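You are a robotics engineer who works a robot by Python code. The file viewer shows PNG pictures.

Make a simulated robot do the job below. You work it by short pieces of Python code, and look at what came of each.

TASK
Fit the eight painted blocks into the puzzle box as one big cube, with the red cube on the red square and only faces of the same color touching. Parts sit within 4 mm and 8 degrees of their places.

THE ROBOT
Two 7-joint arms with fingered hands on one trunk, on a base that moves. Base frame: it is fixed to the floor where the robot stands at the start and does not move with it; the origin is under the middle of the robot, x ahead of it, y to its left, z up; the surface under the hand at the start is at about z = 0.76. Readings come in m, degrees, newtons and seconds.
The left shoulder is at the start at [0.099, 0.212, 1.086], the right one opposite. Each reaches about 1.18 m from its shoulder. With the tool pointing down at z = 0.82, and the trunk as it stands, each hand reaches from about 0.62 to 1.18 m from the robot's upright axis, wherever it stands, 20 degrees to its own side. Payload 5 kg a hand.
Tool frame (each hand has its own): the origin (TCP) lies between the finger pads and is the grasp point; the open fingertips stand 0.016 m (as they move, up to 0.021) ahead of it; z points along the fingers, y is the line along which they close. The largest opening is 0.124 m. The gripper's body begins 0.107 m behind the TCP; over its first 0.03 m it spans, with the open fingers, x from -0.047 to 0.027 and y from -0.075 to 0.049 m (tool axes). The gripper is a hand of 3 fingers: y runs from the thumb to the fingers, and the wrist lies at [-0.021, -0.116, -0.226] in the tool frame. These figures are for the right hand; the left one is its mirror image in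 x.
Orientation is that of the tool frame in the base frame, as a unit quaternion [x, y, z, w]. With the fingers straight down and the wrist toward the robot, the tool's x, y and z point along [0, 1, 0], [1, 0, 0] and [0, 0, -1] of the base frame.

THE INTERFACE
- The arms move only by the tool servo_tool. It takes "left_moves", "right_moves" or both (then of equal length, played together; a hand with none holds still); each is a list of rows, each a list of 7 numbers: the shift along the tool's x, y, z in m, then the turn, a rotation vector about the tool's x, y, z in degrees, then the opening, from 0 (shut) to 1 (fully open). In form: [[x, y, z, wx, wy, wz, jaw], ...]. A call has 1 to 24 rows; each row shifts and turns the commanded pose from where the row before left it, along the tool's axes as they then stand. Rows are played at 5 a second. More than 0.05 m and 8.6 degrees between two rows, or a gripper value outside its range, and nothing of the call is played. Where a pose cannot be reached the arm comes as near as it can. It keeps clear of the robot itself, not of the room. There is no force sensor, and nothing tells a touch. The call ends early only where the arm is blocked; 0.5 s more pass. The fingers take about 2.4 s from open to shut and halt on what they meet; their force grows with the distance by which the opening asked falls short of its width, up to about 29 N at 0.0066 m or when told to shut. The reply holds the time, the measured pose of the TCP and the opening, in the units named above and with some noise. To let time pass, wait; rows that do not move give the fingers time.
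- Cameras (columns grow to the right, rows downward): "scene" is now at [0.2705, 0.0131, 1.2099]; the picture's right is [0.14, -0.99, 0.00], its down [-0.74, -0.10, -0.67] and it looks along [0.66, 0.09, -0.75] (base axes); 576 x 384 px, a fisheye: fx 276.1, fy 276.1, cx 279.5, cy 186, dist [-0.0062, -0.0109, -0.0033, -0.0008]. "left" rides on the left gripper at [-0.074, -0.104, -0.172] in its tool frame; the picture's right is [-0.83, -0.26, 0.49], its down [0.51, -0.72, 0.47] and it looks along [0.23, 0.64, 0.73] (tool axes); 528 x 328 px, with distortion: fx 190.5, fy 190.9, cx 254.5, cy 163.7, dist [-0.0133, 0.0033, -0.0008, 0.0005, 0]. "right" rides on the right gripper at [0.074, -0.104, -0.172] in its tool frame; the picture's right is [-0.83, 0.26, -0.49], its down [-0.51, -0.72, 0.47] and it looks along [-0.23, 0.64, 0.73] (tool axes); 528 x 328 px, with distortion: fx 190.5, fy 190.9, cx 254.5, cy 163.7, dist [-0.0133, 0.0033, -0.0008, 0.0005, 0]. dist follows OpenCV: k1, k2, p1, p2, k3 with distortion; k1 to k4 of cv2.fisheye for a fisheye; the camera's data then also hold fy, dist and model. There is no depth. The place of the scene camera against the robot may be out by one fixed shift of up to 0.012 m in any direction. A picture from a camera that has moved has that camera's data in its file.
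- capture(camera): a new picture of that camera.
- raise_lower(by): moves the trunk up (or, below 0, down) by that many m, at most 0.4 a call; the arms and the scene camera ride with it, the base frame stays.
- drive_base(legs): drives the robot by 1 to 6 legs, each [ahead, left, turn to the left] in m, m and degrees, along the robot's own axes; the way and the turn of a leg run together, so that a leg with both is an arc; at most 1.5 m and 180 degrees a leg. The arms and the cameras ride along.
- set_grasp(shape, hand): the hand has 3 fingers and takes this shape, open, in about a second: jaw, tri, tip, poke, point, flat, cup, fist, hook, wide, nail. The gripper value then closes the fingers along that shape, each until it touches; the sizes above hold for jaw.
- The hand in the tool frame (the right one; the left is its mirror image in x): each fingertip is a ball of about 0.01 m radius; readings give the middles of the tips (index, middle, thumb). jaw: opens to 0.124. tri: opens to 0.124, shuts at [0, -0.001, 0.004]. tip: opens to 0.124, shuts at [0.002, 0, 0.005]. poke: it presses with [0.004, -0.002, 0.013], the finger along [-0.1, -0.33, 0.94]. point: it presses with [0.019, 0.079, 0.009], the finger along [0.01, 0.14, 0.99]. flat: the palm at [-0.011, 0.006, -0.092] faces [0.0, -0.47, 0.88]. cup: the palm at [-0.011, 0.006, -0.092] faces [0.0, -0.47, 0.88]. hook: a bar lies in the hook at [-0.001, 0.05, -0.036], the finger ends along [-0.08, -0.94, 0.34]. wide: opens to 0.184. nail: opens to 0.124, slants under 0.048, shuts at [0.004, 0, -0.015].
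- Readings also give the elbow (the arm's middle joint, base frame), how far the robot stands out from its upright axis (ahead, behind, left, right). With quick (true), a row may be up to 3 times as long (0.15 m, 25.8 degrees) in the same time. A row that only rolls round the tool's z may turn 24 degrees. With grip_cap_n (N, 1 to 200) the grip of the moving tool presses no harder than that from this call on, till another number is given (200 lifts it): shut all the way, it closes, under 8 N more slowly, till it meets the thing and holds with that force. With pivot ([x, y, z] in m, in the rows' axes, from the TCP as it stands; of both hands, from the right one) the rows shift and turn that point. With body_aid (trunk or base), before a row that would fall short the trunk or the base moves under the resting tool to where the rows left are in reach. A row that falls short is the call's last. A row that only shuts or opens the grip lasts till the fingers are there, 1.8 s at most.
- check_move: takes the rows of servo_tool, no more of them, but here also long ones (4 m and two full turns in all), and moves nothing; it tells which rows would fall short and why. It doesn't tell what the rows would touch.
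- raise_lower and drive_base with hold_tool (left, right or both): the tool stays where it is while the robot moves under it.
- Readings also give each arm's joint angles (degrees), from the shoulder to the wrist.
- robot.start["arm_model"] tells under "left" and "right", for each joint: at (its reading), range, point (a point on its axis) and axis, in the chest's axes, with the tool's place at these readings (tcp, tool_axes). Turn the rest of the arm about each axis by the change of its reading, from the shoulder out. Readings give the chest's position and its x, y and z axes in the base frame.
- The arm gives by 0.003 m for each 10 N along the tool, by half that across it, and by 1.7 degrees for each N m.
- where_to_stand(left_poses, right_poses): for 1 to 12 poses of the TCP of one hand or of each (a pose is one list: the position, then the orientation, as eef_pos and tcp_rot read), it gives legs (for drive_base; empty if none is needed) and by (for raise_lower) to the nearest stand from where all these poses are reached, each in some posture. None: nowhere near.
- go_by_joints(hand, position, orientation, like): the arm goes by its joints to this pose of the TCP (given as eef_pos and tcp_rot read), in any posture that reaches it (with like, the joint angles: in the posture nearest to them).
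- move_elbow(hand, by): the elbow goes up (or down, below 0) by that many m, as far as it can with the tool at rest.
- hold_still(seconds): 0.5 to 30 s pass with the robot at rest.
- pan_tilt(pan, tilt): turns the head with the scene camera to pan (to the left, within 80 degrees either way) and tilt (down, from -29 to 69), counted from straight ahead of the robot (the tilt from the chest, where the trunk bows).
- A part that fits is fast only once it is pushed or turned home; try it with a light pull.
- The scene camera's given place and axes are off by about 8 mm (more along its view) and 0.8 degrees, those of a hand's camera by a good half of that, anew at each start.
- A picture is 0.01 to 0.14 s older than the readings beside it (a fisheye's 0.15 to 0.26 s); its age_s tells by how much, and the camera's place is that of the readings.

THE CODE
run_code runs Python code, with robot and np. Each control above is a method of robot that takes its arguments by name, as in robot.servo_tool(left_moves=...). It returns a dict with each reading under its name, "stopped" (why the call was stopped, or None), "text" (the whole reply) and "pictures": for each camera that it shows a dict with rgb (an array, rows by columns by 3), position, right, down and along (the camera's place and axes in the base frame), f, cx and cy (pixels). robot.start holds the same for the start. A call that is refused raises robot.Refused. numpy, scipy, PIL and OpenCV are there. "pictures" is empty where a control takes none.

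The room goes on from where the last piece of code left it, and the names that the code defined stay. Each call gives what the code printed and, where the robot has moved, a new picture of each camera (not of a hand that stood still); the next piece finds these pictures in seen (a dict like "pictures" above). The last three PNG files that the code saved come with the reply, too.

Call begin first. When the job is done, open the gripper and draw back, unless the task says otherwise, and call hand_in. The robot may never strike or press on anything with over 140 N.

Request:
begin()

```text
The code runs in /workdir/runs/start0.
clock: 0.0
left_eef_pos: [0.5055, 0.6233, 1.0543]
left_tcp_rot: [0.707, 0.707, 0.0, -0.001]
left_width: 0.1235
left_shape: jaw
left_fingertips: [[-0.009, 0.0704, 0.0029], [0.0153, 0.0713, 0.0052], [-0.0009, -0.0722, 0.0023]]
left_joint angles: [26.4, 70.1, 55.9, 114.8, 80.6, -102.2, 8.1]
left_elbow: [0.0937, 0.6732, 0.9483]
right_eef_pos: [0.7966, 0.01, 1.0898]
right_tcp_rot: [0.707, 0.707, 0.0, 0.0]
right_width: 0.1232
right_shape: jaw
right_fingertips: [[0.0096, 0.0706, 0.0041], [-0.0164, 0.0725, 0.0051], [0.0003, -0.0719, 0.0017]]
right_joint angles: [114.9, 16.0, -45.0, 98.4, 42.9, -115.2, 52.0]
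right_elbow: [0.5627, -0.3191, 1.02]
trunk travel left (down, up): [-0.275, 0.288]
robot x, y, heading: [0.0023, 0.0016, 0.2]
stands out: [0.892, 0.297, 0.756, 0.407]
chest position: [0.084, 0.0009, 1.0987]
chest axes: [[0.8074, 0.0, -0.59], [0.0, 1.0, 0.0], [0.59, 0.0, 0.8074]]
head pan, tilt: [8.1, 48.3]
at 0 s; pictures: scene, right, left
```

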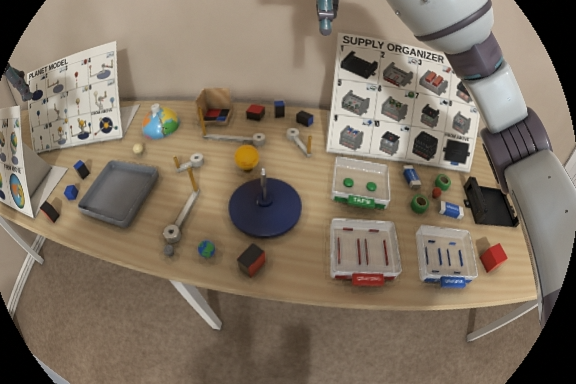

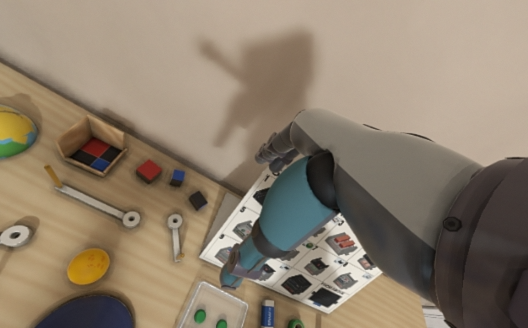

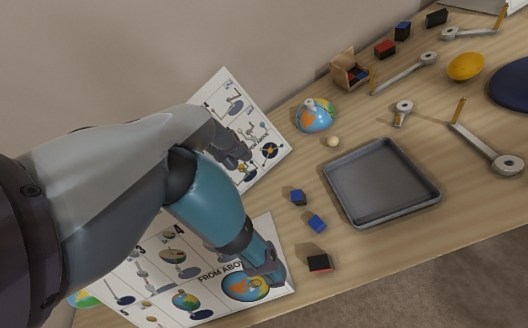

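```python
import numpy as np, cv2, os
from PIL import Image
print(robot.start.keys())
for k,v in robot.start['pictures'].items():
    print(k,{kk:(vv if kk!='rgb' else vv.shape) for kk,vv in v.items()})
def up(rgb,name,box=None,s=3):
    im=Image.fromarray(np.asarray(rgb).astype(np.uint8))
    if box: im=im.crop(box)
    im=im.resize((im.width*s,im.height*s),Image.LANCZOS); im.save(name)
P=robot.start['pictures']
up(P['scene']['rgb'],'a.png',s=3)
up(P['right']['rgb'],'b.png',(30,90,250,240),6)
up(P['left']['rgb'],'c.png',(270,0,528,300),4)
print(robot.start['arm_model'])
```

```text
dict_keys(['stopped', 'text', 'clock', 'left_eef_pos', 'left_tcp_rot', 'left_width', 'left_shape', 'left_fingertips', 'left_joint angles', 'left_elbow', 'right_eef_pos', 'right_tcp_rot', 'right_width', 'right_shape', 'right_fingertips', 'right_joint angles', 'right_elbow', 'trunk travel left (down, up)', 'robot x, y, heading', 'stands out', 'chest position', 'chest axes', 'head pan, tilt', 'pictures', 'arm_model'])
scene {'position': array([0.2705, 0.0131, 1.2099]), 'right': array([ 0.1401, -0.9901,  0.    ]), 'down': array([-0.7392, -0.1046, -0.6653]), 'along': array([ 0.6587,  0.0932, -0.7466]), 'f': 276.1, 'cx': 279.5, 'cy': 186.0, 'fy': 276.1, 'dist': array([-0.0062, -0.0109, -0.0033, -0.0008]), 'model': 'fisheye', 'age_s': 0.242, 'rgb': (384, 576, 3)}
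right {'position': array([0.6924, 0.0855, 1.2601]), 'right': array([ 0.2622, -0.8289,  0.494 ]), 'down': array([-0.7212, -0.5085, -0.4705]), 'along': array([ 0.6412, -0.2329, -0.7311]), 'f': 190.5, 'cx': 254.5, 'cy': 163.7, 'fy': 190.9, 'dist': array([-0.0133,  0.0033, -0.0008,  0.0005,  0.    ]), 'model': 'radial', 'age_s': 0.04, 'rgb': (328, 528, 3)}
left {'position': array([0.4003, 0.5501, 1.2266]), 'right': array([-0.2615, -0.83  , -0.4927]), 'down': array([-0.721 ,  0.5073, -0.4719]), 'along': array([ 0.6416,  0.2318, -0.7312]), 'f': 190.5, 'cx': 254.5, 'cy': 163.7, 'fy': 190.9, 'dist': array([-0.0133,  0.0033, -0.0008,  0.0005,  0.    ]), 'model': 'radial', 'age_s': 0.048, 'rgb': (328, 528, 3)}
{'left': {'at': [26.38, 70.05, 55.93, 114.85, 80.61, -102.21, 8.15], 'range': [[-66.0, 170.0], [-23.0, 147.0], [-147.0, 147.0], [2.0, 144.0], [-164.0, 164.0], [-115.0, 115.0], [-172.0, 172.0]], 'point': [[0.02, 0.1279, 0.0], [0.02, 0.2117, 0.0], [0.0418, 0.3466, -0.0439], [0.0981, 0.6716, -0.1122], [0.1164, 0.6869, 0.0316], [0.1398, 0.6453, 0.3281], [0.1924, 0.6453, 0.3121]], 'axis': [[0.0, -1.0, 0.0], [0.8958, 0.0, 0.4444], [-0.1516, -0.94, 0.3056], [0.9761, -0.1911, -0.1037], [-0.0778, 0.1386, -0.9873], [-0.0411, -0.9899, -0.1357], [-0.9571, 0.0, 0.2897]], 'slides': [False, False, False, False, False, False, False], 'tcp': [0.3663, 0.6239, 0.2143], 'tool_axes': [[0.0, 1.0, 0.0], [0.8074, -0.0001, 0.5901], [0.5901, 0.0, -0.8074]]}, 'right': {'at': [114.87, 16.02, -45.05, 98.37, 42.93, -115.17, 51.99], 'range': [[-66.0, 170.0], [-23.0, 147.0], [-147.0, 147.0], [2.0, 144.0], [-164.0, 164.0], [-115.0, 115.0], [-172.0, 172.0]], 'point': [[0.02, -0.128, 0.0], [0.02, -0.2117, 0.0], [0.1452, -0.2513, 0.058], [0.4329, -0.3193, 0.2193], [0.4285, -0.2248, 0.3303], [0.3548, -0.0107, 0.5274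], [0.4075, -0.0107, 0.5115]], 'axis': [[0.0, -1.0, 0.0], [0.4205, 0.0, -0.9073], [0.872, -0.276, 0.4042], [-0.4745, -0.6791, 0.5601], [-0.2455, 0.7131, 0.6566], [0.2283, -0.6158, 0.7541], [0.9571, 0.0, -0.2897]], 'slides': [False, False, False, False, False, False, False], 'tcp': [0.5814, 0.0107, 0.4137], 'tool_axes': [[0.0, 1.0, 0.0], [0.8074, 0.0, 0.59], [0.59, 0.0, -0.8074]]}}
at 0 s; pictures: a.png, b.png, c.png
```

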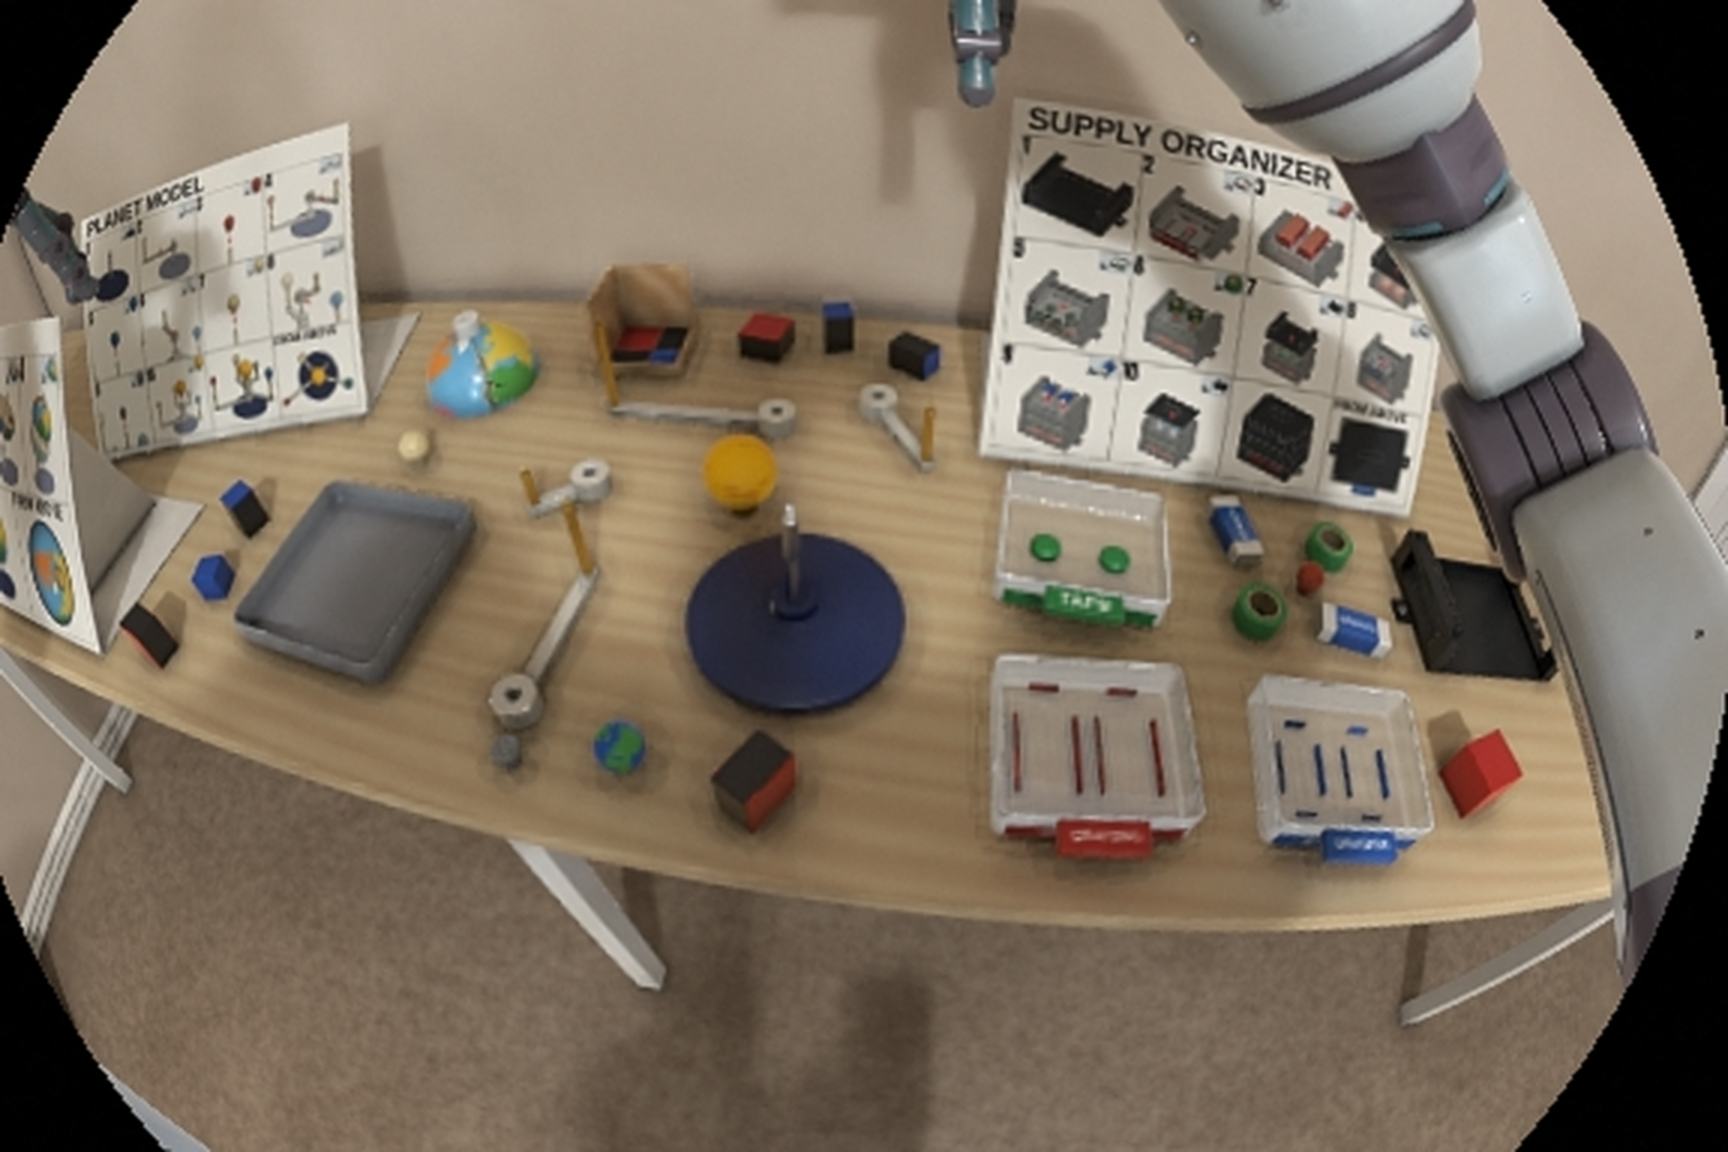

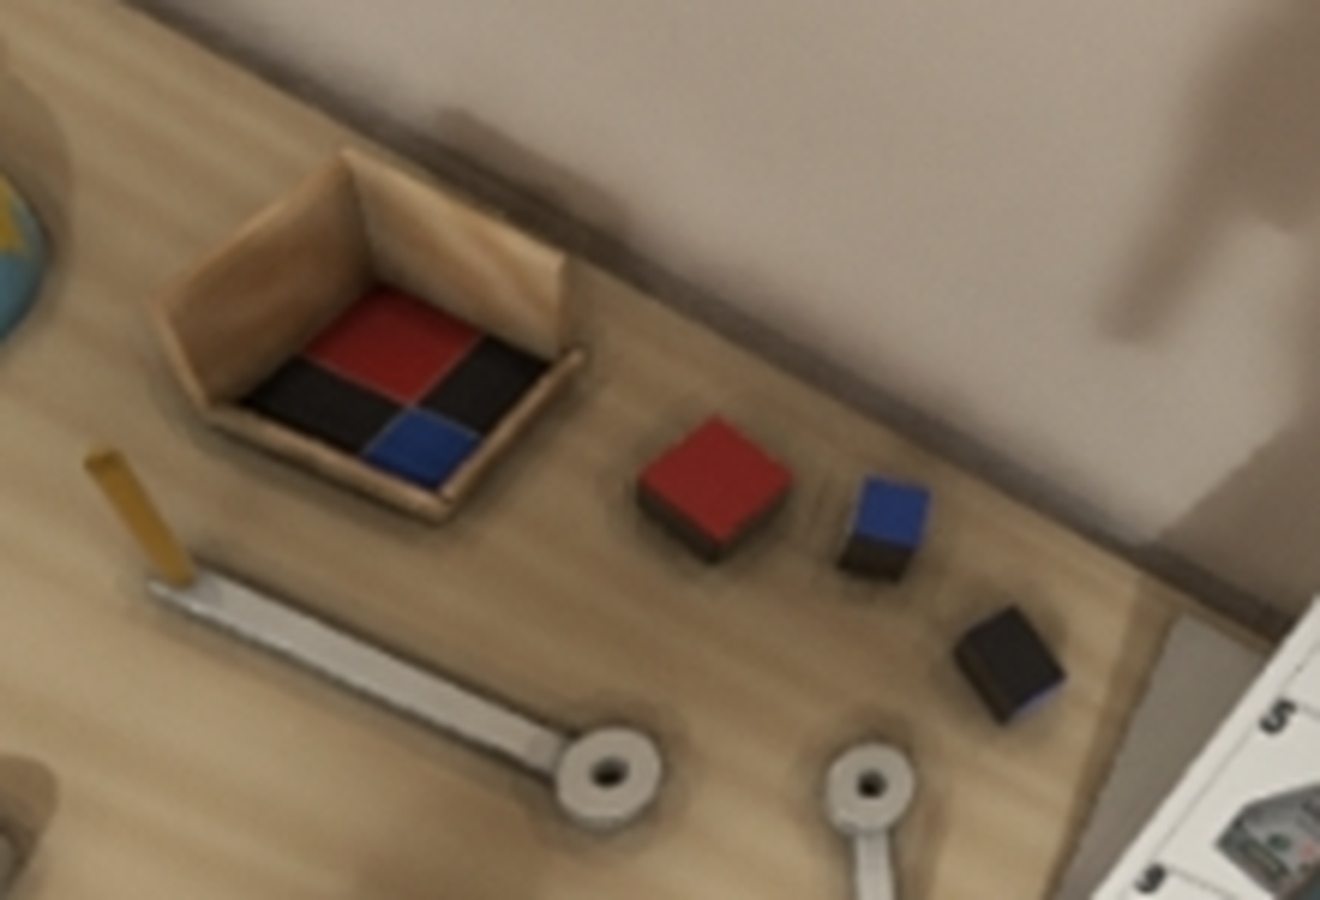

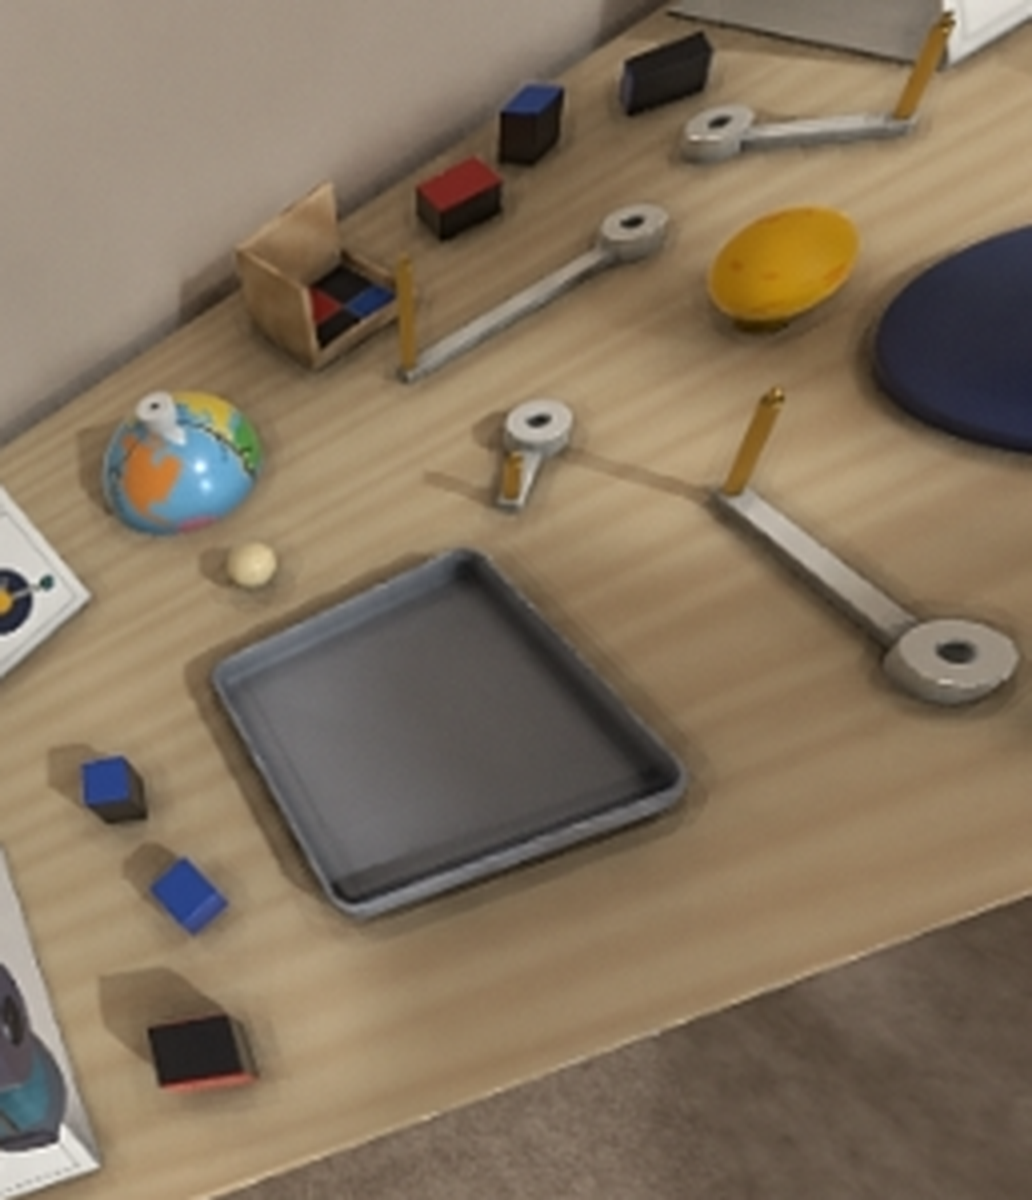

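```python
from scipy.spatial.transform import Rotation as Rot
from scipy.optimize import least_squares
np.set_printoptions(precision=4,suppress=True,linewidth=150)
def camR(c): 
    R=np.stack([c['right'],c['down'],c['along']],1).astype(float)
    u,_,vt=np.linalg.svd(R); return u@vt
def Kof(c): return np.array([[c['f'],0,c['cx']],[0,c.get('fy',c['f']),c['cy']],[0,0,1.]])
def ray(c,uv):
    p=np.array(uv,float).reshape(-1,1,2)
    if c['model']=='fisheye': n=cv2.fisheye.undistortPoints(p,Kof(c),np.array(c['dist'],float))
    else: n=cv2.undistortPoints(p,Kof(c),np.array(c['dist'],float))
    n=n.reshape(-1,2); d=np.c_[n,np.ones(len(n))]@camR(c).T
    d/=np.linalg.norm(d,axis=1,keepdims=True)
    return d[0] if np.ndim(uv)==1 else d
def proj(c,X):
    X=np.array(X,float); one=X.ndim==1
    q=(X.reshape(-1,3)-c['position'])@camR(c)
    k=c['dist']
    if c['model']=='fisheye':
        r=np.hypot(q[:,0],q[:,1])+1e-12; th=np.arctan2(r,q[:,2])
        td=th*(1+k[0]*th**2+k[1]*th**4+k[2]*th**6+k[3]*th**8)
        x=q[:,0]/r*td; y=q[:,1]/r*td
    else:
        a=q[:,0]/q[:,2]; b=q[:,1]/q[:,2]; r2=a*a+b*b
        s=1+k[0]*r2+k[1]*r2**2+k[4]*r2**3
        x=a*s+2*k[2]*a*b+k[3]*(r2+2*a*a); y=b*s+k[2]*(r2+2*b*b)+2*k[3]*a*b
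    o=np.c_[c['f']*x+c['cx'],c['fy']*y+c['cy']]
    return o[0] if one else o
def onz(c,uv,z):
    d=ray(c,uv); p=c['position']
    if d.ndim==1: return p+d*(z-p[2])/d[2]
    return p+d*((z-p[2])/d[:,2])[:,None]
def tri(obs):
    A=np.zeros((3,3));b=np.zeros(3)
    for c,uv in obs:
        d=ray(c,uv);M=np.eye(3)-np.outer(d,d);A+=M;b+=M@c['position']
    X=np.linalg.solve(A,b)
    return X,[np.round(proj(c,X)-uv,1) for c,uv in obs]
S,Rc,Lc=P['scene'],P['right'],P['left']
s=lambda x,y:np.array([(x+.5)/3-.5,(y+.5)/3-.5])
r=lambda x,y:np.array([(x+.5)/6-.5+30,(y+.5)/6-.5+90])
l=lambda x,y:np.array([(x+.5)/4-.5+270,(y+.5)/4-.5])
print('R1 top',tri([(S,s(768,326)),(Rc,r(716,480)),(Lc,l(459,184))]))
print('B1 top',tri([(S,s(839,311)),(Rc,r(893,511)),(Lc,l(533,100))]))
print('ring',tri([(S,s(777,410)),(Rc,r(608,772)),(Lc,l(633,222))]))
print('peg top',tri([(S,s(599,326)),(Rc,r(101,460)),(Lc,l(405,260))]))
print('peg top2',tri([(S,s(571,505)),(Lc,l(775,395))]))
print('wall top corner',tri([(S,s(608,266)),(Rc,r(345,150)),(Lc,l(237,250))]))
print('wall top R',tri([(S,s(690,266)),(Rc,r(565,262)),(Lc,l(330,183))]))
print('blue sq',tri([(S,s(664,357)),(Rc,r(423,445)),(Lc,l(370,300))]))
print('B3 top',tri([(S,s(237,494)),(Lc,l(106,780))]))
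print('Bc top',tri([(S,s(210,570)),(Lc,l(183,888))]))
print('R3 top',tri([(S,s(148,630)),(Lc,l(196,1050))]))
for n,p,z in [('red',(1485,760),.8),('R2',(752,765),.8),('B2',(912,350),.785),('edge',(800,900),.76),('edge',(1500,905),.76),('edge',(200,745),.76),('back',(800,312),.76),('back',(450,303),.76),('pole',(793,605),.78),('sun',(740,472),.79),('globe',(480,370),.78),('sheetR bl',(982,455),.76),('sheetR br',(1408,515),.76),('sheetL br',(366,415),.76),('sheetL bl',(110,460),.76),('sheetLL',(100,650),.76),('sheetLL back',(200,505),.76)]:
    print(n,onz(S,s(*p),z))
```

```text
R1 top (array([0.9136, 0.179 , 0.7912]), [array([-2.6,  1.3]), array([ 2.7, -0.4]), array([ 0.9, -1.1])])
B1 top (array([0.9306, 0.1136, 0.804 ]), [array([-2.4,  0.8]), array([2.3, 0.2]), array([ 0.5, -0.7])])
ring (array([0.7999, 0.1467, 0.7821]), [array([-2.4,  1.3]), array([ 2.5, -0.1]), array([ 0.5, -1.3])])
peg top (array([0.8021, 0.2933, 0.8586]), [array([-2.5,  0.9]), array([ 4.3, -0.3]), array([ 0.9, -1. ])])
peg top2 (array([0.6168, 0.2439, 0.8354]), [array([-0.9,  2.4]), array([-0.9, -2.6])])
wall top corner (array([0.9339, 0.3376, 0.8409]), [array([-1.7,  1.3]), array([ 2.1, -0.4]), array([ 0.5, -1.2])])
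wall top R (array([0.9395, 0.2587, 0.8389]), [array([-2.8,  1.3]), array([3.3, 0. ]), array([ 0.8, -1.2])])
blue sq (array([0.8789, 0.2727, 0.7735]), [array([-2.4,  1.2]), array([ 2.8, -0.5]), array([ 0.8, -1. ])])
B3 top (array([0.6258, 0.6107, 0.7995]), [array([-1.1,  2.3]), array([-0.7, -2.7])])
Bc top (array([0.5517, 0.6004, 0.7832]), [array([-1.1,  2. ]), array([-0.7, -2.7])])
R3 top (array([0.4764, 0.6309, 0.7864]), [array([-1.5,  2.2]), array([-0.8, -3.9])])
red [ 0.5119 -0.398   0.8   ]
R2 [0.474  0.0908 0.8   ]
B2 [0.9084 0.0363 0.785 ]
edge [0.4127 0.0554 0.76  ]
edge [ 0.4175 -0.4213  0.76  ]
edge [0.4132 0.5216 0.76  ]
back [1.0007 0.1577 0.76  ]
back [1.0055 0.5838 0.76  ]
pole [0.605  0.0916 0.78  ]
sun [0.7177 0.1524 0.79  ]
globe [0.8451 0.4485 0.78  ]
sheetR bl [ 0.7991 -0.0321  0.76  ]
sheetR br [ 0.7958 -0.4464  0.76  ]
sheetL br [0.7936 0.5711 0.76  ]
sheetL bl [0.7029 0.9732 0.76  ]
sheetLL [0.4615 0.7258 0.76  ]
sheetLL back [0.6493 0.717  0.76  ]
at 0 s; pictures: none, as the robot has not moved
```

```python
import time
ST=dict(robot.start)
def upd(r):
    for k,v in r.items():
        if k not in('pictures',): ST[k]=v
    if r.get('stopped'): print('STOPPED:',r['stopped'])
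    return r
for i in range(4):
    r_=upd(robot.capture(camera='left'))
    print(r_.keys() if i==0 else '', r_.get('left_eef_pos'),r_.get('left_tcp_rot'),r_.get('robot x, y, heading'),r_['pictures']['left']['position'],r_['pictures']['left']['along'])
r_=upd(robot.set_grasp(shape='tip',hand='right')); print(r_['text'])
r_=upd(robot.set_grasp(shape='tip',hand='left'))
r_=upd(robot.servo_tool(left_moves=[[0,0,0,0,0,0,0.25]],right_moves=[[0,0,0,0,0,0,0.25]])); print(r_['text'])
r_=upd(robot.pan_tilt(pan=5,tilt=20)); print(r_['text'])
```

```text
dict_keys(['stopped', 'text', 'taken', 'pictures']) None None None [0.4003 0.5501 1.2266] [ 0.6416  0.2318 -0.7312]
 None None None [0.4003 0.5501 1.2266] [ 0.6416  0.2318 -0.7312]
 None None None [0.4003 0.5501 1.2266] [ 0.6416  0.2318 -0.7312]
 None None None [0.4003 0.5501 1.2266] [ 0.6416  0.2318 -0.7312]
clock: 0.9
left_eef_pos: [0.5055, 0.6233, 1.0543]
left_tcp_rot: [0.707, 0.707, 0.0, -0.001]
left_width: 0.1235
left_shape: jaw
left_fingertips: [[-0.009, 0.0704, 0.0029], [0.0153, 0.0713, 0.0052], [-0.0009, -0.0722, 0.0023]]
left_joint angles: [26.4, 70.1, 55.9, 114.8, 80.6, -102.2, 8.1]
left_elbow: [0.0937, 0.6732, 0.9483]
right_eef_pos: [0.7965, 0.0099, 1.0898]
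right_tcp_rot: [0.707, 0.707, 0.0, 0.0]
right_width: 0.1188
right_shape: tip
right_fingertips: [[0.001, 0.0668, 0.0048], [-0.013, -0.0036, -0.0507], [0.0003, -0.0719, 0.0017]]
right_joint angles: [114.9, 16.0, -45.0, 98.4, 42.9, -115.2, 52.0]
right_elbow: [0.5627, -0.3191, 1.02]
trunk travel left (down, up): [-0.275, 0.288]
robot x, y, heading: [0.0023, 0.0016, 0.2]
stands out: [0.876, 0.297, 0.756, 0.407]
chest position: [0.084, 0.0009, 1.0987]
chest axes: [[0.8074, 0.0, -0.59], [0.0, 1.0, 0.0], [0.59, 0.0, 0.8074]]
head pan, tilt: [8.1, 48.3]
clock: 4.7
left_eef_pos: [0.5055, 0.6233, 1.0543]
left_tcp_rot: [0.707, 0.707, 0.0, -0.001]
left_width: 0.0299
left_shape: tip
left_fingertips: [[-0.0014, 0.0253, 0.005], [0.0135, -0.0042, -0.0569], [0.0001, -0.0264, 0.0047]]
left_joint angles: [26.4, 70.1, 55.9, 114.8, 80.6, -102.2, 8.1]
left_elbow: [0.0937, 0.6732, 0.9483]
right_eef_pos: [0.7966, 0.01, 1.0898]
right_tcp_rot: [0.707, 0.707, 0.0, 0.0]
right_width: 0.0273
right_shape: tip
right_fingertips: [[0.0011, 0.0248, 0.0065], [-0.0138, -0.0045, -0.0565], [-0.0004, -0.0264, 0.0035]]
right_joint angles: [114.9, 16.0, -45.0, 98.4, 42.9, -115.2, 52.0]
right_elbow: [0.5627, -0.3191, 1.02]
left joints allow a turn about the tool's z of: [170.0, -60.0]
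right joints allow a turn about the tool's z of: [130.0, -160.0]
trunk travel left (down, up): [-0.275, 0.288]
robot x, y, heading: [0.0023, 0.0016, 0.2]
stands out: [0.853, 0.297, 0.756, 0.407]
chest position: [0.084, 0.0009, 1.0987]
chest axes: [[0.8074, 0.0, -0.59], [0.0, 1.0, 0.0], [0.59, 0.0, 0.8074]]
head pan, tilt: [8.1, 48.3]
clock: 6.0
left_eef_pos: [0.5055, 0.6233, 1.0543]
left_tcp_rot: [0.707, 0.707, 0.0, -0.001]
left_width: 0.0301
left_shape: tip
left_fingertips: [[-0.0014, 0.0253, 0.005], [0.0135, -0.0042, -0.0569], [0.0004, -0.0273, 0.004]]
left_joint angles: [26.4, 70.1, 55.9, 114.8, 80.6, -102.2, 8.1]
left_elbow: [0.0937, 0.6732, 0.9483]
right_eef_pos: [0.7966, 0.0099, 1.0898]
right_tcp_rot: [0.707, 0.707, 0.0, 0.0]
right_width: 0.0286
right_shape: tip
right_fingertips: [[0.0013, 0.0253, 0.0047], [-0.0138, -0.0045, -0.0565], [-0.0004, -0.0264, 0.0035]]
right_joint angles: [114.9, 16.0, -45.0, 98.4, 42.9, -115.2, 52.0]
right_elbow: [0.5627, -0.3191, 1.02]
trunk travel left (down, up): [-0.275, 0.288]
robot x, y, heading: [0.0023, 0.0016, 0.2]
stands out: [0.853, 0.297, 0.756, 0.407]
chest position: [0.084, 0.0009, 1.0987]
chest axes: [[0.8074, 0.0, -0.59], [0.0, 1.0, 0.0], [0.59, 0.0, 0.8074]]
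head pan, tilt: [5.0, 19.9]
at 6 s; pictures: scene, right, left
```

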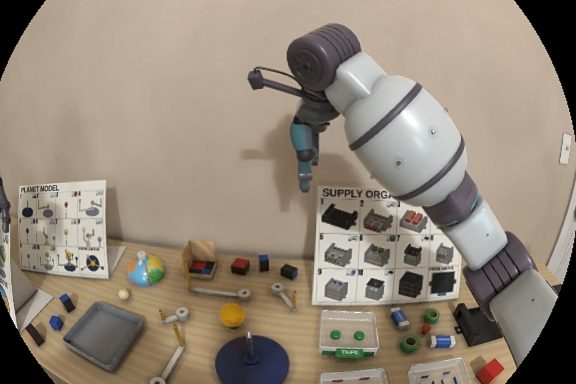

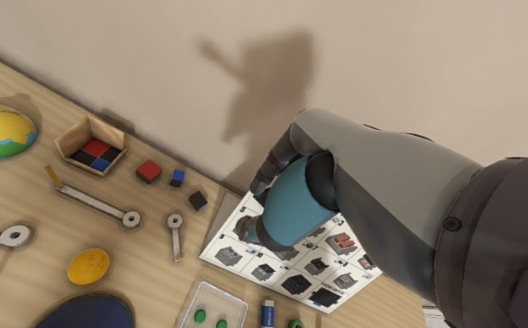

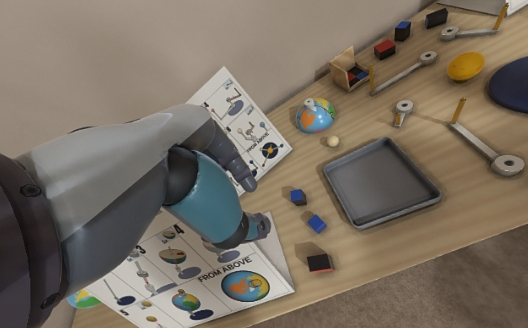

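```python
R0=np.array([[0,1,0],[1,0,0],[0,0,-1.]])
def Rz(a): return Rot.from_euler('z',a,degrees=True).as_matrix()
def Rx(a): return Rot.from_euler('x',a,degrees=True).as_matrix()
def Ry(a): return Rot.from_euler('y',a,degrees=True).as_matrix()
def RY(yaw,tx=0,ty=0): return Rz(yaw)@R0@Rx(tx)@Ry(ty)
JAW={'left':0.25,'right':0.25}
def pose(h): return np.array(ST[h+'_eef_pos'],float),Rot.from_quat(ST[h+'_tcp_rot']).as_matrix()
def mkrows(p0,Ra,p1,Rb,j0,j1,step=0.04,astep=8.0,n=None):
    w=Rot.from_matrix(Ra.T@Rb).as_rotvec(degrees=True)
    if n is None: n=int(max(1,np.ceil(np.linalg.norm(p1-p0)/step),np.ceil(np.linalg.norm(w)/astep)))
    rows=[];R=Ra.copy();dR=Rot.from_rotvec(w/n,degrees=True).as_matrix()
    for i in range(n):
        d=R.T@((p1-p0)/n); rows.append([*map(float,d),*map(float,w/n),float(j0+(j1-j0)*(i+1)/n)]); R=R@dR
    return rows
def play(h,rows,**kw):
    r=None
    for i in range(0,len(rows),24):
        r=upd(robot.servo_tool(**{h+'_moves':rows[i:i+24]},**kw))
        if r.get('stopped'): break
    return r
def perr(h,p,R):
    p0,Ra=pose(h); return (np.array(p)-p0),Rot.from_matrix(R@Ra.T).as_rotvec(degrees=True)
def move(h,p=None,R=None,jaw=None,step=0.04,astep=8.0,fix=False,quiet=False,**kw):
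    p0,Ra=pose(h)
    p=p0 if p is None else np.array(p,float); R=Ra if R is None else R
    j=JAW[h] if jaw is None else jaw
    r=play(h,mkrows(p0,Ra,p,R,j,j,step,astep),**kw); JAW[h]=j
    e,w=perr(h,p,R)
    if fix and not r.get('stopped') and 0.0006<np.linalg.norm(e)<0.01:
        p0,Ra=pose(h); r=play(h,mkrows(p0,Ra,p,R,j,j,step,astep),**kw); e,w=perr(h,p,R)
    if not quiet: print(h,'at',pose(h)[0],'err mm',np.round(e*1000,1),'deg',np.round(w,1),'w',ST[h+'_width'],'q',ST[h+'_joint angles'])
    return r
def chk(h,p,R):
    p0,Ra=pose(h)
    r=robot.check_move(**{h+'_moves':mkrows(p0,Ra,np.array(p,float),R,JAW[h],JAW[h],n=8)}); print(r['text']); return r
def cap(c):
    return robot.capture(camera=c)['pictures'][c]
chk('right',[0.6,0.0,1.1],RY(90))
chk('right',[0.55,0.0,1.15],RY(90))
```

```text
every row is in reach
right fingertips at the last pose, as now bent (base frame): [[0.599, 0.026, 1.094], [0.613, -0.003, 1.156], [0.6, -0.025, 1.095]]
every row is in reach
right fingertips at the last pose, as now bent (base frame): [[0.549, 0.026, 1.144], [0.563, -0.003, 1.206], [0.55, -0.025, 1.145]]
at 6 s; pictures: scene
```

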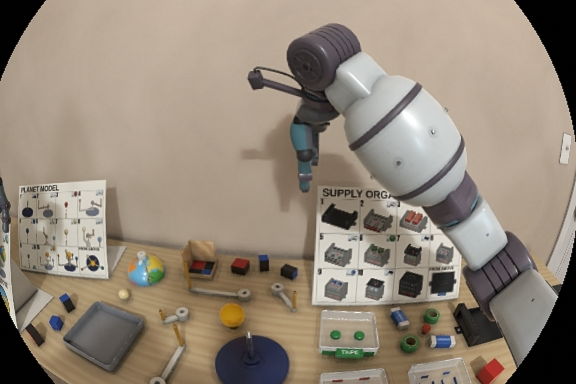

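```python
move('right',[0.5,0.0,1.15],RY(90))
upd(robot.pan_tilt(pan=0,tilt=8))
def crop_at(c,X,half=60,s=6,name=None,marks=None,col=(0,255,0)):
    u=proj(c,X); x0=int(round(u[0]-half)); y0=int(round(u[1]-half))
    im=Image.fromarray(c['rgb']).crop((x0,y0,x0+2*half,y0+2*half)).resize((2*half*s,2*half*s),Image.BICUBIC)
    a=np.array(im)
    if marks is not None:
        for m in proj(c,np.array(marks).reshape(-1,3)):
            cv2.circle(a,(int((m[0]-x0+.5)*s-.5),int((m[1]-y0+.5)*s-.5)),3,col,-1)
    if name: Image.fromarray(a).save(name)
    return a
def tips(h):
    p,R=pose(h); return p+np.array(ST[h+'_fingertips'])@R.T
ims=[]
for sh,j in [('tip',0.36),('tip',0.22),('tip',0.0),('nail',0.36),('nail',0.22),('nail',0.0)]:
    if ST['right_shape']!=sh: upd(robot.set_grasp(shape=sh,hand='right'))
    play('right',[[0,0,0,0,0,0,j]]); upd(robot.hold_still(seconds=0.6)); JAW['right']=j
    c=cap('scene'); print(sh,j,ST['right_width'],ST['right_fingertips'])
    ims.append(crop_at(c,pose('right')[0]+[0,0,0.04],half=85,s=3,marks=tips('right')))
Image.fromarray(np.vstack([np.hstack(ims[:3]),np.hstack(ims[3:])])).save('a.png')
```

```text
right at [0.4988 0.001  1.1484] err mm [ 1.2 -1.   1.6] deg [-0.2  0.2 -0. ] w 0.0286 q [118.1, 28.9, -37.8, 120.8, 107.7, -97.3, 5.5]
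tip 0.36 0.0404 [[0.0004, 0.0323, 0.0062], [-0.0138, -0.0045, -0.0565], [0.0, -0.0329, 0.004]]
tip 0.22 0.0239 [[0.0024, 0.0235, 0.0055], [-0.0129, -0.0041, -0.0567], [-0.0001, -0.0243, 0.0041]]
tip 0.0 0.0 [[0.0035, 0.0034, 0.0046], [-0.0135, -0.0042, -0.0676], [-0.0008, -0.0083, 0.0032]]
nail 0.36 0.0445 [[0.0034, 0.0326, -0.015], [-0.0127, -0.0039, -0.055], [0.0024, -0.0328, -0.0153]]
nail 0.22 0.0273 [[0.0049, 0.0248, -0.0147], [-0.0128, -0.003, -0.0566], [0.0031, -0.0235, -0.0159]]
nail 0.0 0.0 [[0.007, 0.0042, -0.015], [-0.0127, -0.0047, -0.0664], [0.0019, -0.0092, -0.017]]
at 28 s; pictures: scene, right, a.png
```

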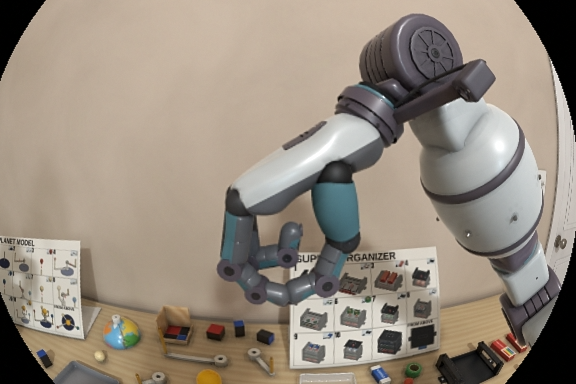

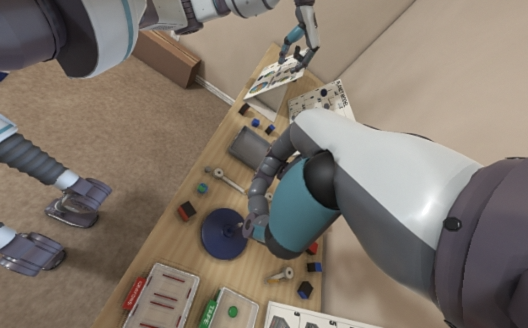

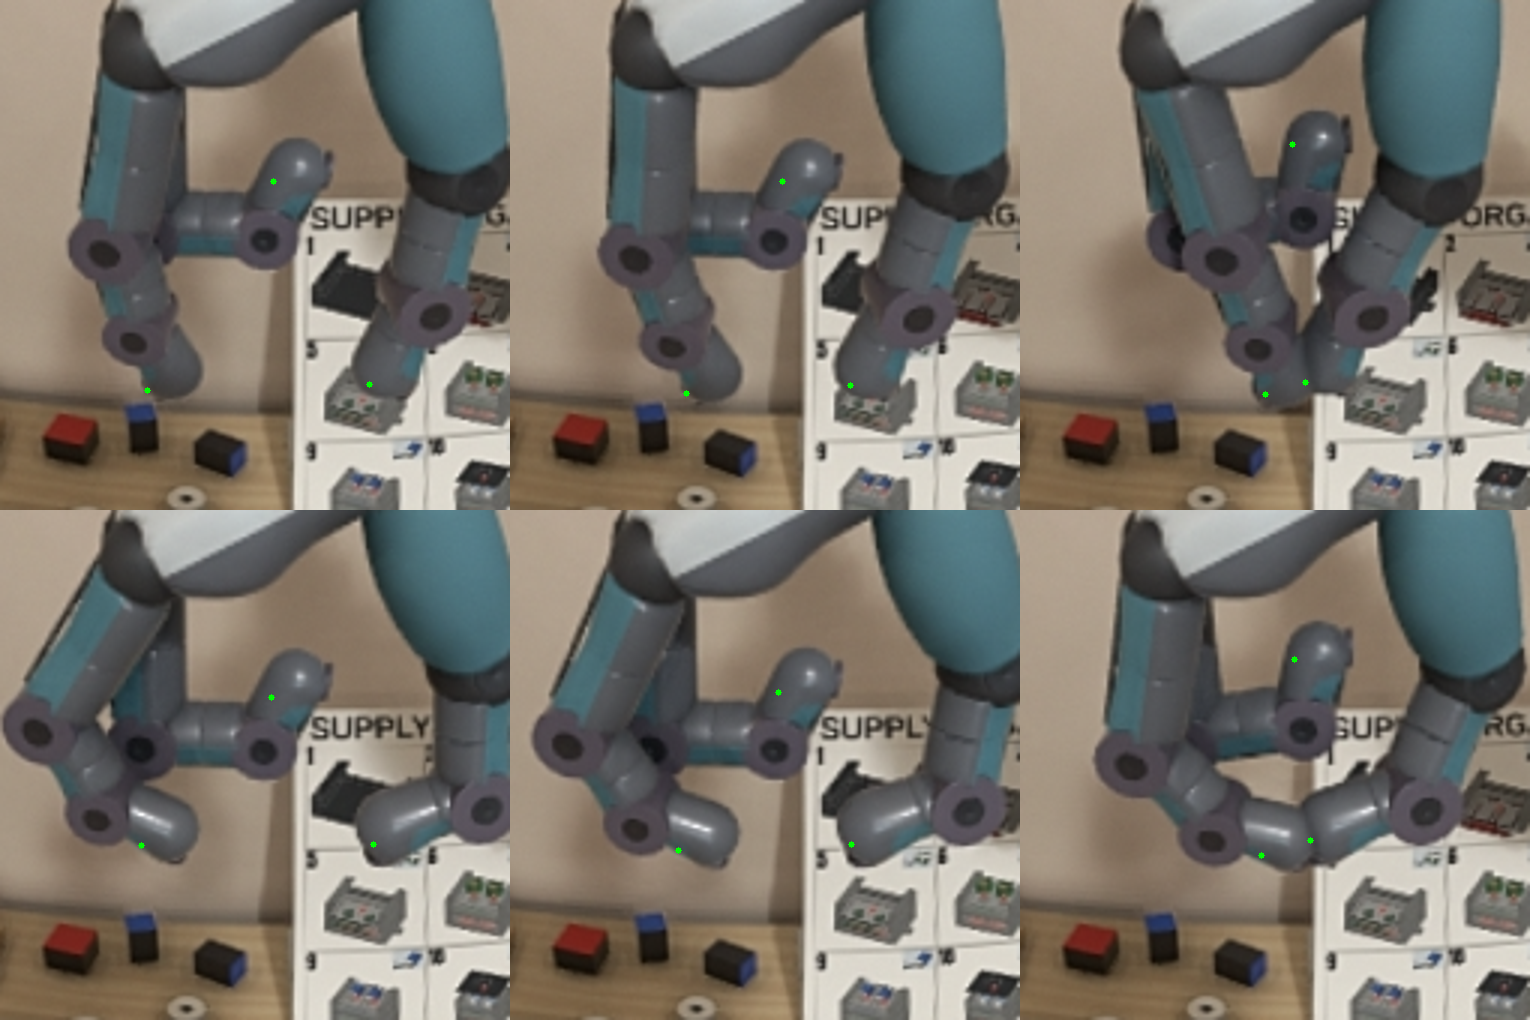

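```python
import pickle
upd(robot.set_grasp(shape='tip',hand='right')); play('right',[[0,0,0,0,0,0,0.25]]); JAW['right']=0.25
upd(robot.pan_tilt(pan=8,tilt=35))
VIEWS=[]
def snap(h,tag=''):
    upd(robot.hold_still(seconds=0.5))
    c=dict(cap(h)); c['cam']=h; c['tag']=tag
    if h!='scene': c['tcp']=pose(h); c['tips']=np.array(ST[h+'_fingertips'])
    c['base']=ST['robot x, y, heading']
    VIEWS.append(c); return c
def sheet(cs,name,cols=3,s=1):
    ims=[c['rgb'] if isinstance(c,dict) else c for c in cs]
    while len(ims)%cols: ims.append(np.zeros_like(ims[0]))
    a=np.vstack([np.hstack(ims[i:i+cols]) for i in range(0,len(ims),cols)])
    im=Image.fromarray(a); im.resize((im.width*s,im.height*s),Image.LANCZOS).save(name)
n0=len(VIEWS)
for p,R in [([0.65,0.0,1.08],RY(90)),([0.72,0.05,1.04],RY(60)),([0.75,0.1,1.02],RY(30)),([0.75,0.1,1.02],RY(0)),([0.72,0.05,1.02],RY(-25)),([0.7,-0.05,1.05],RY(-20,-15))]:
    move('right',p,R); print('  elbow',ST['right_elbow'],'chest',ST['chest position'],ST['robot x, y, heading']); snap('right','cal')
sheet(VIEWS[n0:],'a.png')
```

```text
right at [ 0.654  -0.0003  1.0788] err mm [-4.   0.3  1.2] deg [ 0.3 -0.3 -0.2] w 0.0281 q [112.9, 27.6, -42.9, 103.8, 98.8, -97.0, -14.9]
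  elbow [0.5302, -0.4112, 1.01] chest [0.0823, 0.0003, 1.0972] [0.0024, 0.0016, 0.2]
right at [0.7162 0.0484 1.0426] err mm [ 3.8  1.6 -2.6] deg [-0.1 -0.2  0.1] w 0.0281 q [113.1, 25.4, -49.4, 103.8, 78.0, -90.1, 10.3]
  elbow [0.536, -0.3909, 1.0068] chest [0.0822, 0.0005, 1.0972] [0.0023, 0.0016, 0.2]
right at [0.7511 0.1011 1.0195] err mm [-1.1 -1.1  0.5] deg [0.  0.  0.2] w 0.0281 q [115.5, 19.5, -56.9, 102.9, 58.8, -94.2, 41.0]
  elbow [0.5526, -0.3432, 1.0183] chest [0.0822, -0.0002, 1.0974] [0.0023, 0.0016, 0.2]
right at [0.7495 0.1004 1.02  ] err mm [ 0.5 -0.4  0. ] deg [-0.1 -0.1  0.3] w 0.0281 q [121.5, 17.0, -65.1, 103.1, 52.4, -106.3, 71.9]
  elbow [0.5655, -0.3223, 1.0649] chest [0.082, -0.0006, 1.099] [0.0023, 0.0016, 0.2]
right at [0.7217 0.0478 1.0183] err mm [-1.7  2.2  1.7] deg [-0.1 -0.1 -0.3] w 0.0281 q [132.0, 21.3, -78.0, 107.2, 62.7, -112.7, 100.9]
  elbow [0.5532, -0.3534, 1.1474] chest [0.0816, 0.0004, 1.1033] [0.0023, 0.0016, 0.2]
right at [ 0.6986 -0.0493  1.051 ] err mm [ 1.4 -0.7 -1. ] deg [-0.3 -0.2 -0.1] w 0.0281 q [144.8, 34.4, -90.3, 123.4, 58.5, -104.8, 102.0]
  elbow [0.4888, -0.4523, 1.225] chest [0.0813, -0.0, 1.1035] [0.0023, 0.0015, 0.2]
at 46 s; pictures: scene, right, a.png
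```

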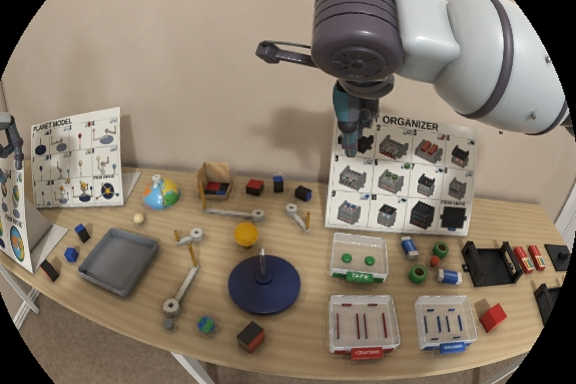

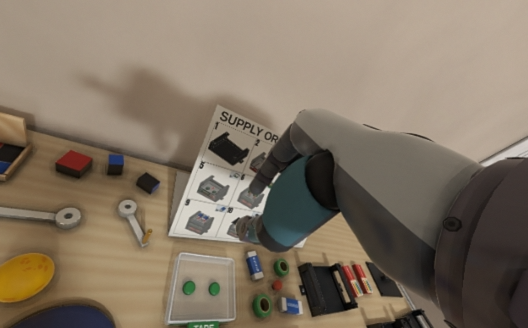

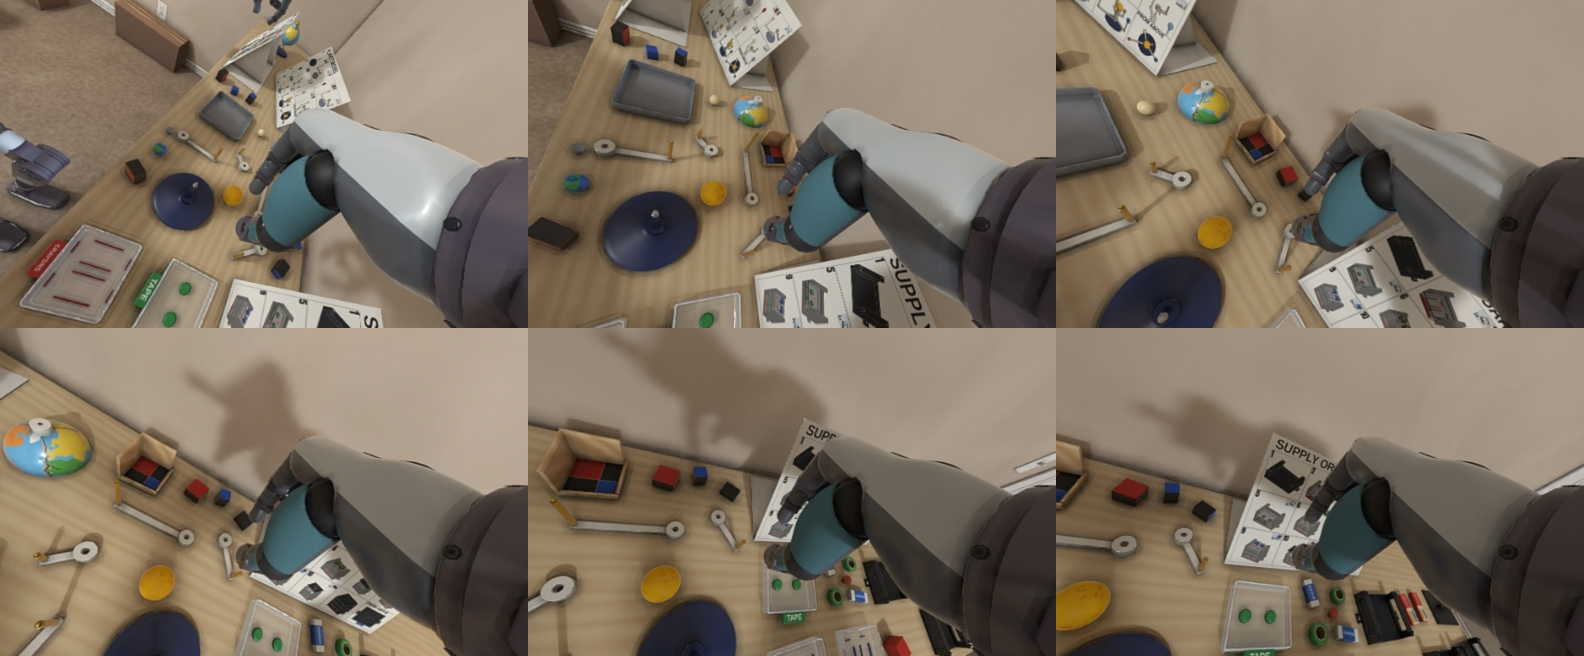

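```python
for c in VIEWS: 
    p,R=c['tcp']; print(p, R.T@(c['position']-p), Rot.from_matrix(R.T@camR(c)).as_rotvec(degrees=True))
for i in range(3):
    upd(robot.hold_still(seconds=0.5)); print(ST['right_eef_pos'],ST['right_tcp_rot'])
for i in range(3):
    play('right',[[0,0,0,0,0,0,0.25]]); print(ST['right_eef_pos'],ST['right_tcp_rot'])
```

```text
[ 0.6537 -0.0001  1.0791] [ 0.0748 -0.1045 -0.1709] [-31.9041  48.9087 144.2016]
[0.7163 0.0484 1.0426] [ 0.0739 -0.1024 -0.1699] [-31.669   48.9331 144.2784]
[0.7506 0.1012 1.0191] [ 0.0736 -0.1057 -0.1723] [-31.7727  48.8223 144.1372]
[0.7497 0.1002 1.02  ] [ 0.0735 -0.1043 -0.1707] [-31.6886  48.7799 144.2055]
[0.7214 0.0474 1.0188] [ 0.0736 -0.1054 -0.1717] [-31.9416  48.8071 144.191 ]
[ 0.6989 -0.0495  1.051 ] [ 0.0745 -0.1043 -0.1709] [-31.6503  48.7029 144.1483]
[0.699, -0.0493, 1.0509] [0.813, 0.568, 0.073, 0.105]
[0.699, -0.0492, 1.0509] [0.813, 0.568, 0.073, 0.105]
[0.699, -0.0492, 1.0509] [0.813, 0.568, 0.073, 0.105]
[0.699, -0.0492, 1.0509] [0.813, 0.568, 0.073, 0.105]
[0.699, -0.0492, 1.0509] [0.813, 0.568, 0.073, 0.105]
[0.699, -0.0492, 1.0509] [0.813, 0.568, 0.073, 0.105]
at 48 s; pictures: scene
```

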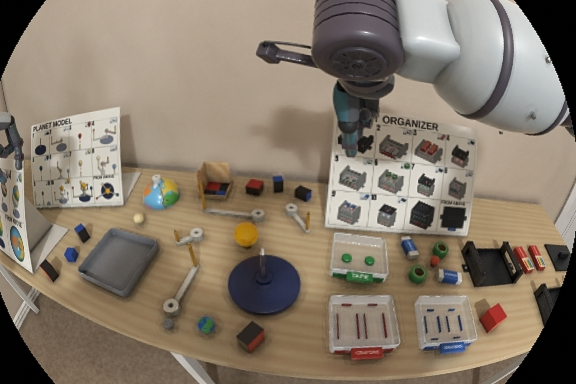

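```python
def handmask(h):
    m=np.full((328,528),255,np.uint8)
    poly=np.array([[228,235],[240,180],[262,140],[292,100],[340,104],[420,124],[485,155],[528,145],[528,328],[425,328],[420,300],[370,262],[335,228],[285,262],[235,255]],float)
    if h=='left': poly[:,0]=509-poly[:,0]; poly[poly[:,0]<0,0]=0
    cv2.fillPoly(m,[poly.astype(np.int32)],0); return m
sift=cv2.SIFT_create(contrastThreshold=0.015,edgeThreshold=8)
def feats(c):
    if 'kp' in c: return
    g=cv2.cvtColor(c['rgb'],cv2.COLOR_RGB2GRAY)
    if c['cam']=='scene':
        k,d=sift.detectAndCompute(cv2.resize(g,None,fx=2,fy=2,interpolation=cv2.INTER_CUBIC),None)
        c['kp']=(np.array([q.pt for q in k])-0.25+.5)/2-.5; c['des']=d; return
    # rectify to a virtual camera looking straight down / forward-down, to cut the perspective change
    kps=[];ds=[]
    m=handmask(c['cam'])
    for tilt in (0,40):
        Rv=Ry(-tilt)@np.array([[0,-1,0],[-1,0,0],[0,0,-1.]]); fv=420; N=1300
        uu,vv=np.meshgrid(np.arange(N),np.arange(N))
        D=np.stack([(uu-N/2)/fv,(vv-N/2)/fv,np.ones_like(uu,float)],-1).reshape(-1,3)@Rv.T
        uv=proj(c,c['position']+D); ok=(D@c['along'])/np.linalg.norm(D,axis=1)>0.45
        uv[~ok]=-100; uv=uv.reshape(N,N,2).astype(np.float32)
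        im=cv2.remap(g,uv[...,0],uv[...,1],cv2.INTER_CUBIC); mm=cv2.erode(cv2.remap(m,uv[...,0],uv[...,1],cv2.INTER_NEAREST),np.ones((15,15)))
        k,d=sift.detectAndCompute(im,mm)
        keep=[i for i,q in enumerate(k) if 3<q.size<22]
        pt=np.array([k[i].pt for i in keep])-0.25
        D=np.c_[(pt-N/2)/fv,np.ones(len(pt))]@Rv.T
        kps.append(proj(c,c['position']+D)); ds.append(d[keep])
    c['kp']=np.vstack(kps); c['des']=np.vstack(ds)
def match(a,b,tol=5):
    ra,rb=ray(a,a['kp']),ray(b,b['kp']); t=b['position']-a['position']
    n=np.cross(t,ra); n/=np.linalg.norm(n,axis=1,keepdims=True)
    ep=np.abs(n@rb.T)*190
    da=np.sqrt(a['des']/a['des'].sum(1,keepdims=True)); db=np.sqrt(b['des']/b['des'].sum(1,keepdims=True))
    D=np.sqrt(np.maximum(2-2*da@db.T,0)); D[ep>tol]=9
    out=[]
    for i in range(len(ra)):
        j=D[i].argmin()
        if D[i,j]>0.38 or D[:,j].argmin()!=i: continue
        far=np.linalg.norm(b['kp']-b['kp'][j],axis=1)>2
        if D[i,j]>0.75*D[i][far].min(): continue
        X,_=tri([(a,a['kp'][i]),(b,b['kp'][j])])
        if 0.74<X[2]<1.05 and 0.38<X[0]<1.05 and ra[i]@rb[j]<0.998: out.append((i,j))
    return out
c=dict(P['right']); c['cam']='right'; c['tag']='cal'; c['tcp']=(np.array(robot.start['right_eef_pos']),Rot.from_quat(robot.start['right_tcp_rot']).as_matrix()); VIEWS.append(c)
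t0=time.time()
for c in VIEWS: feats(c); print(len(c['kp']),end=' ')
for i in range(len(VIEWS)): print([len(match(VIEWS[i],VIEWS[j])) for j in range(i+1,len(VIEWS))])
print(time.time()-t0)
```

```text
890 1076 1210 927 636 948 943 [75, 29, 9, 15, 35, 14]
[173, 44, 27, 98, 43]
[109, 46, 127, 60]
[0, 33, 132]
[77, 70]
[73]
[]
22.52704167366028
at 48 s; pictures: none, as the robot has not moved
```

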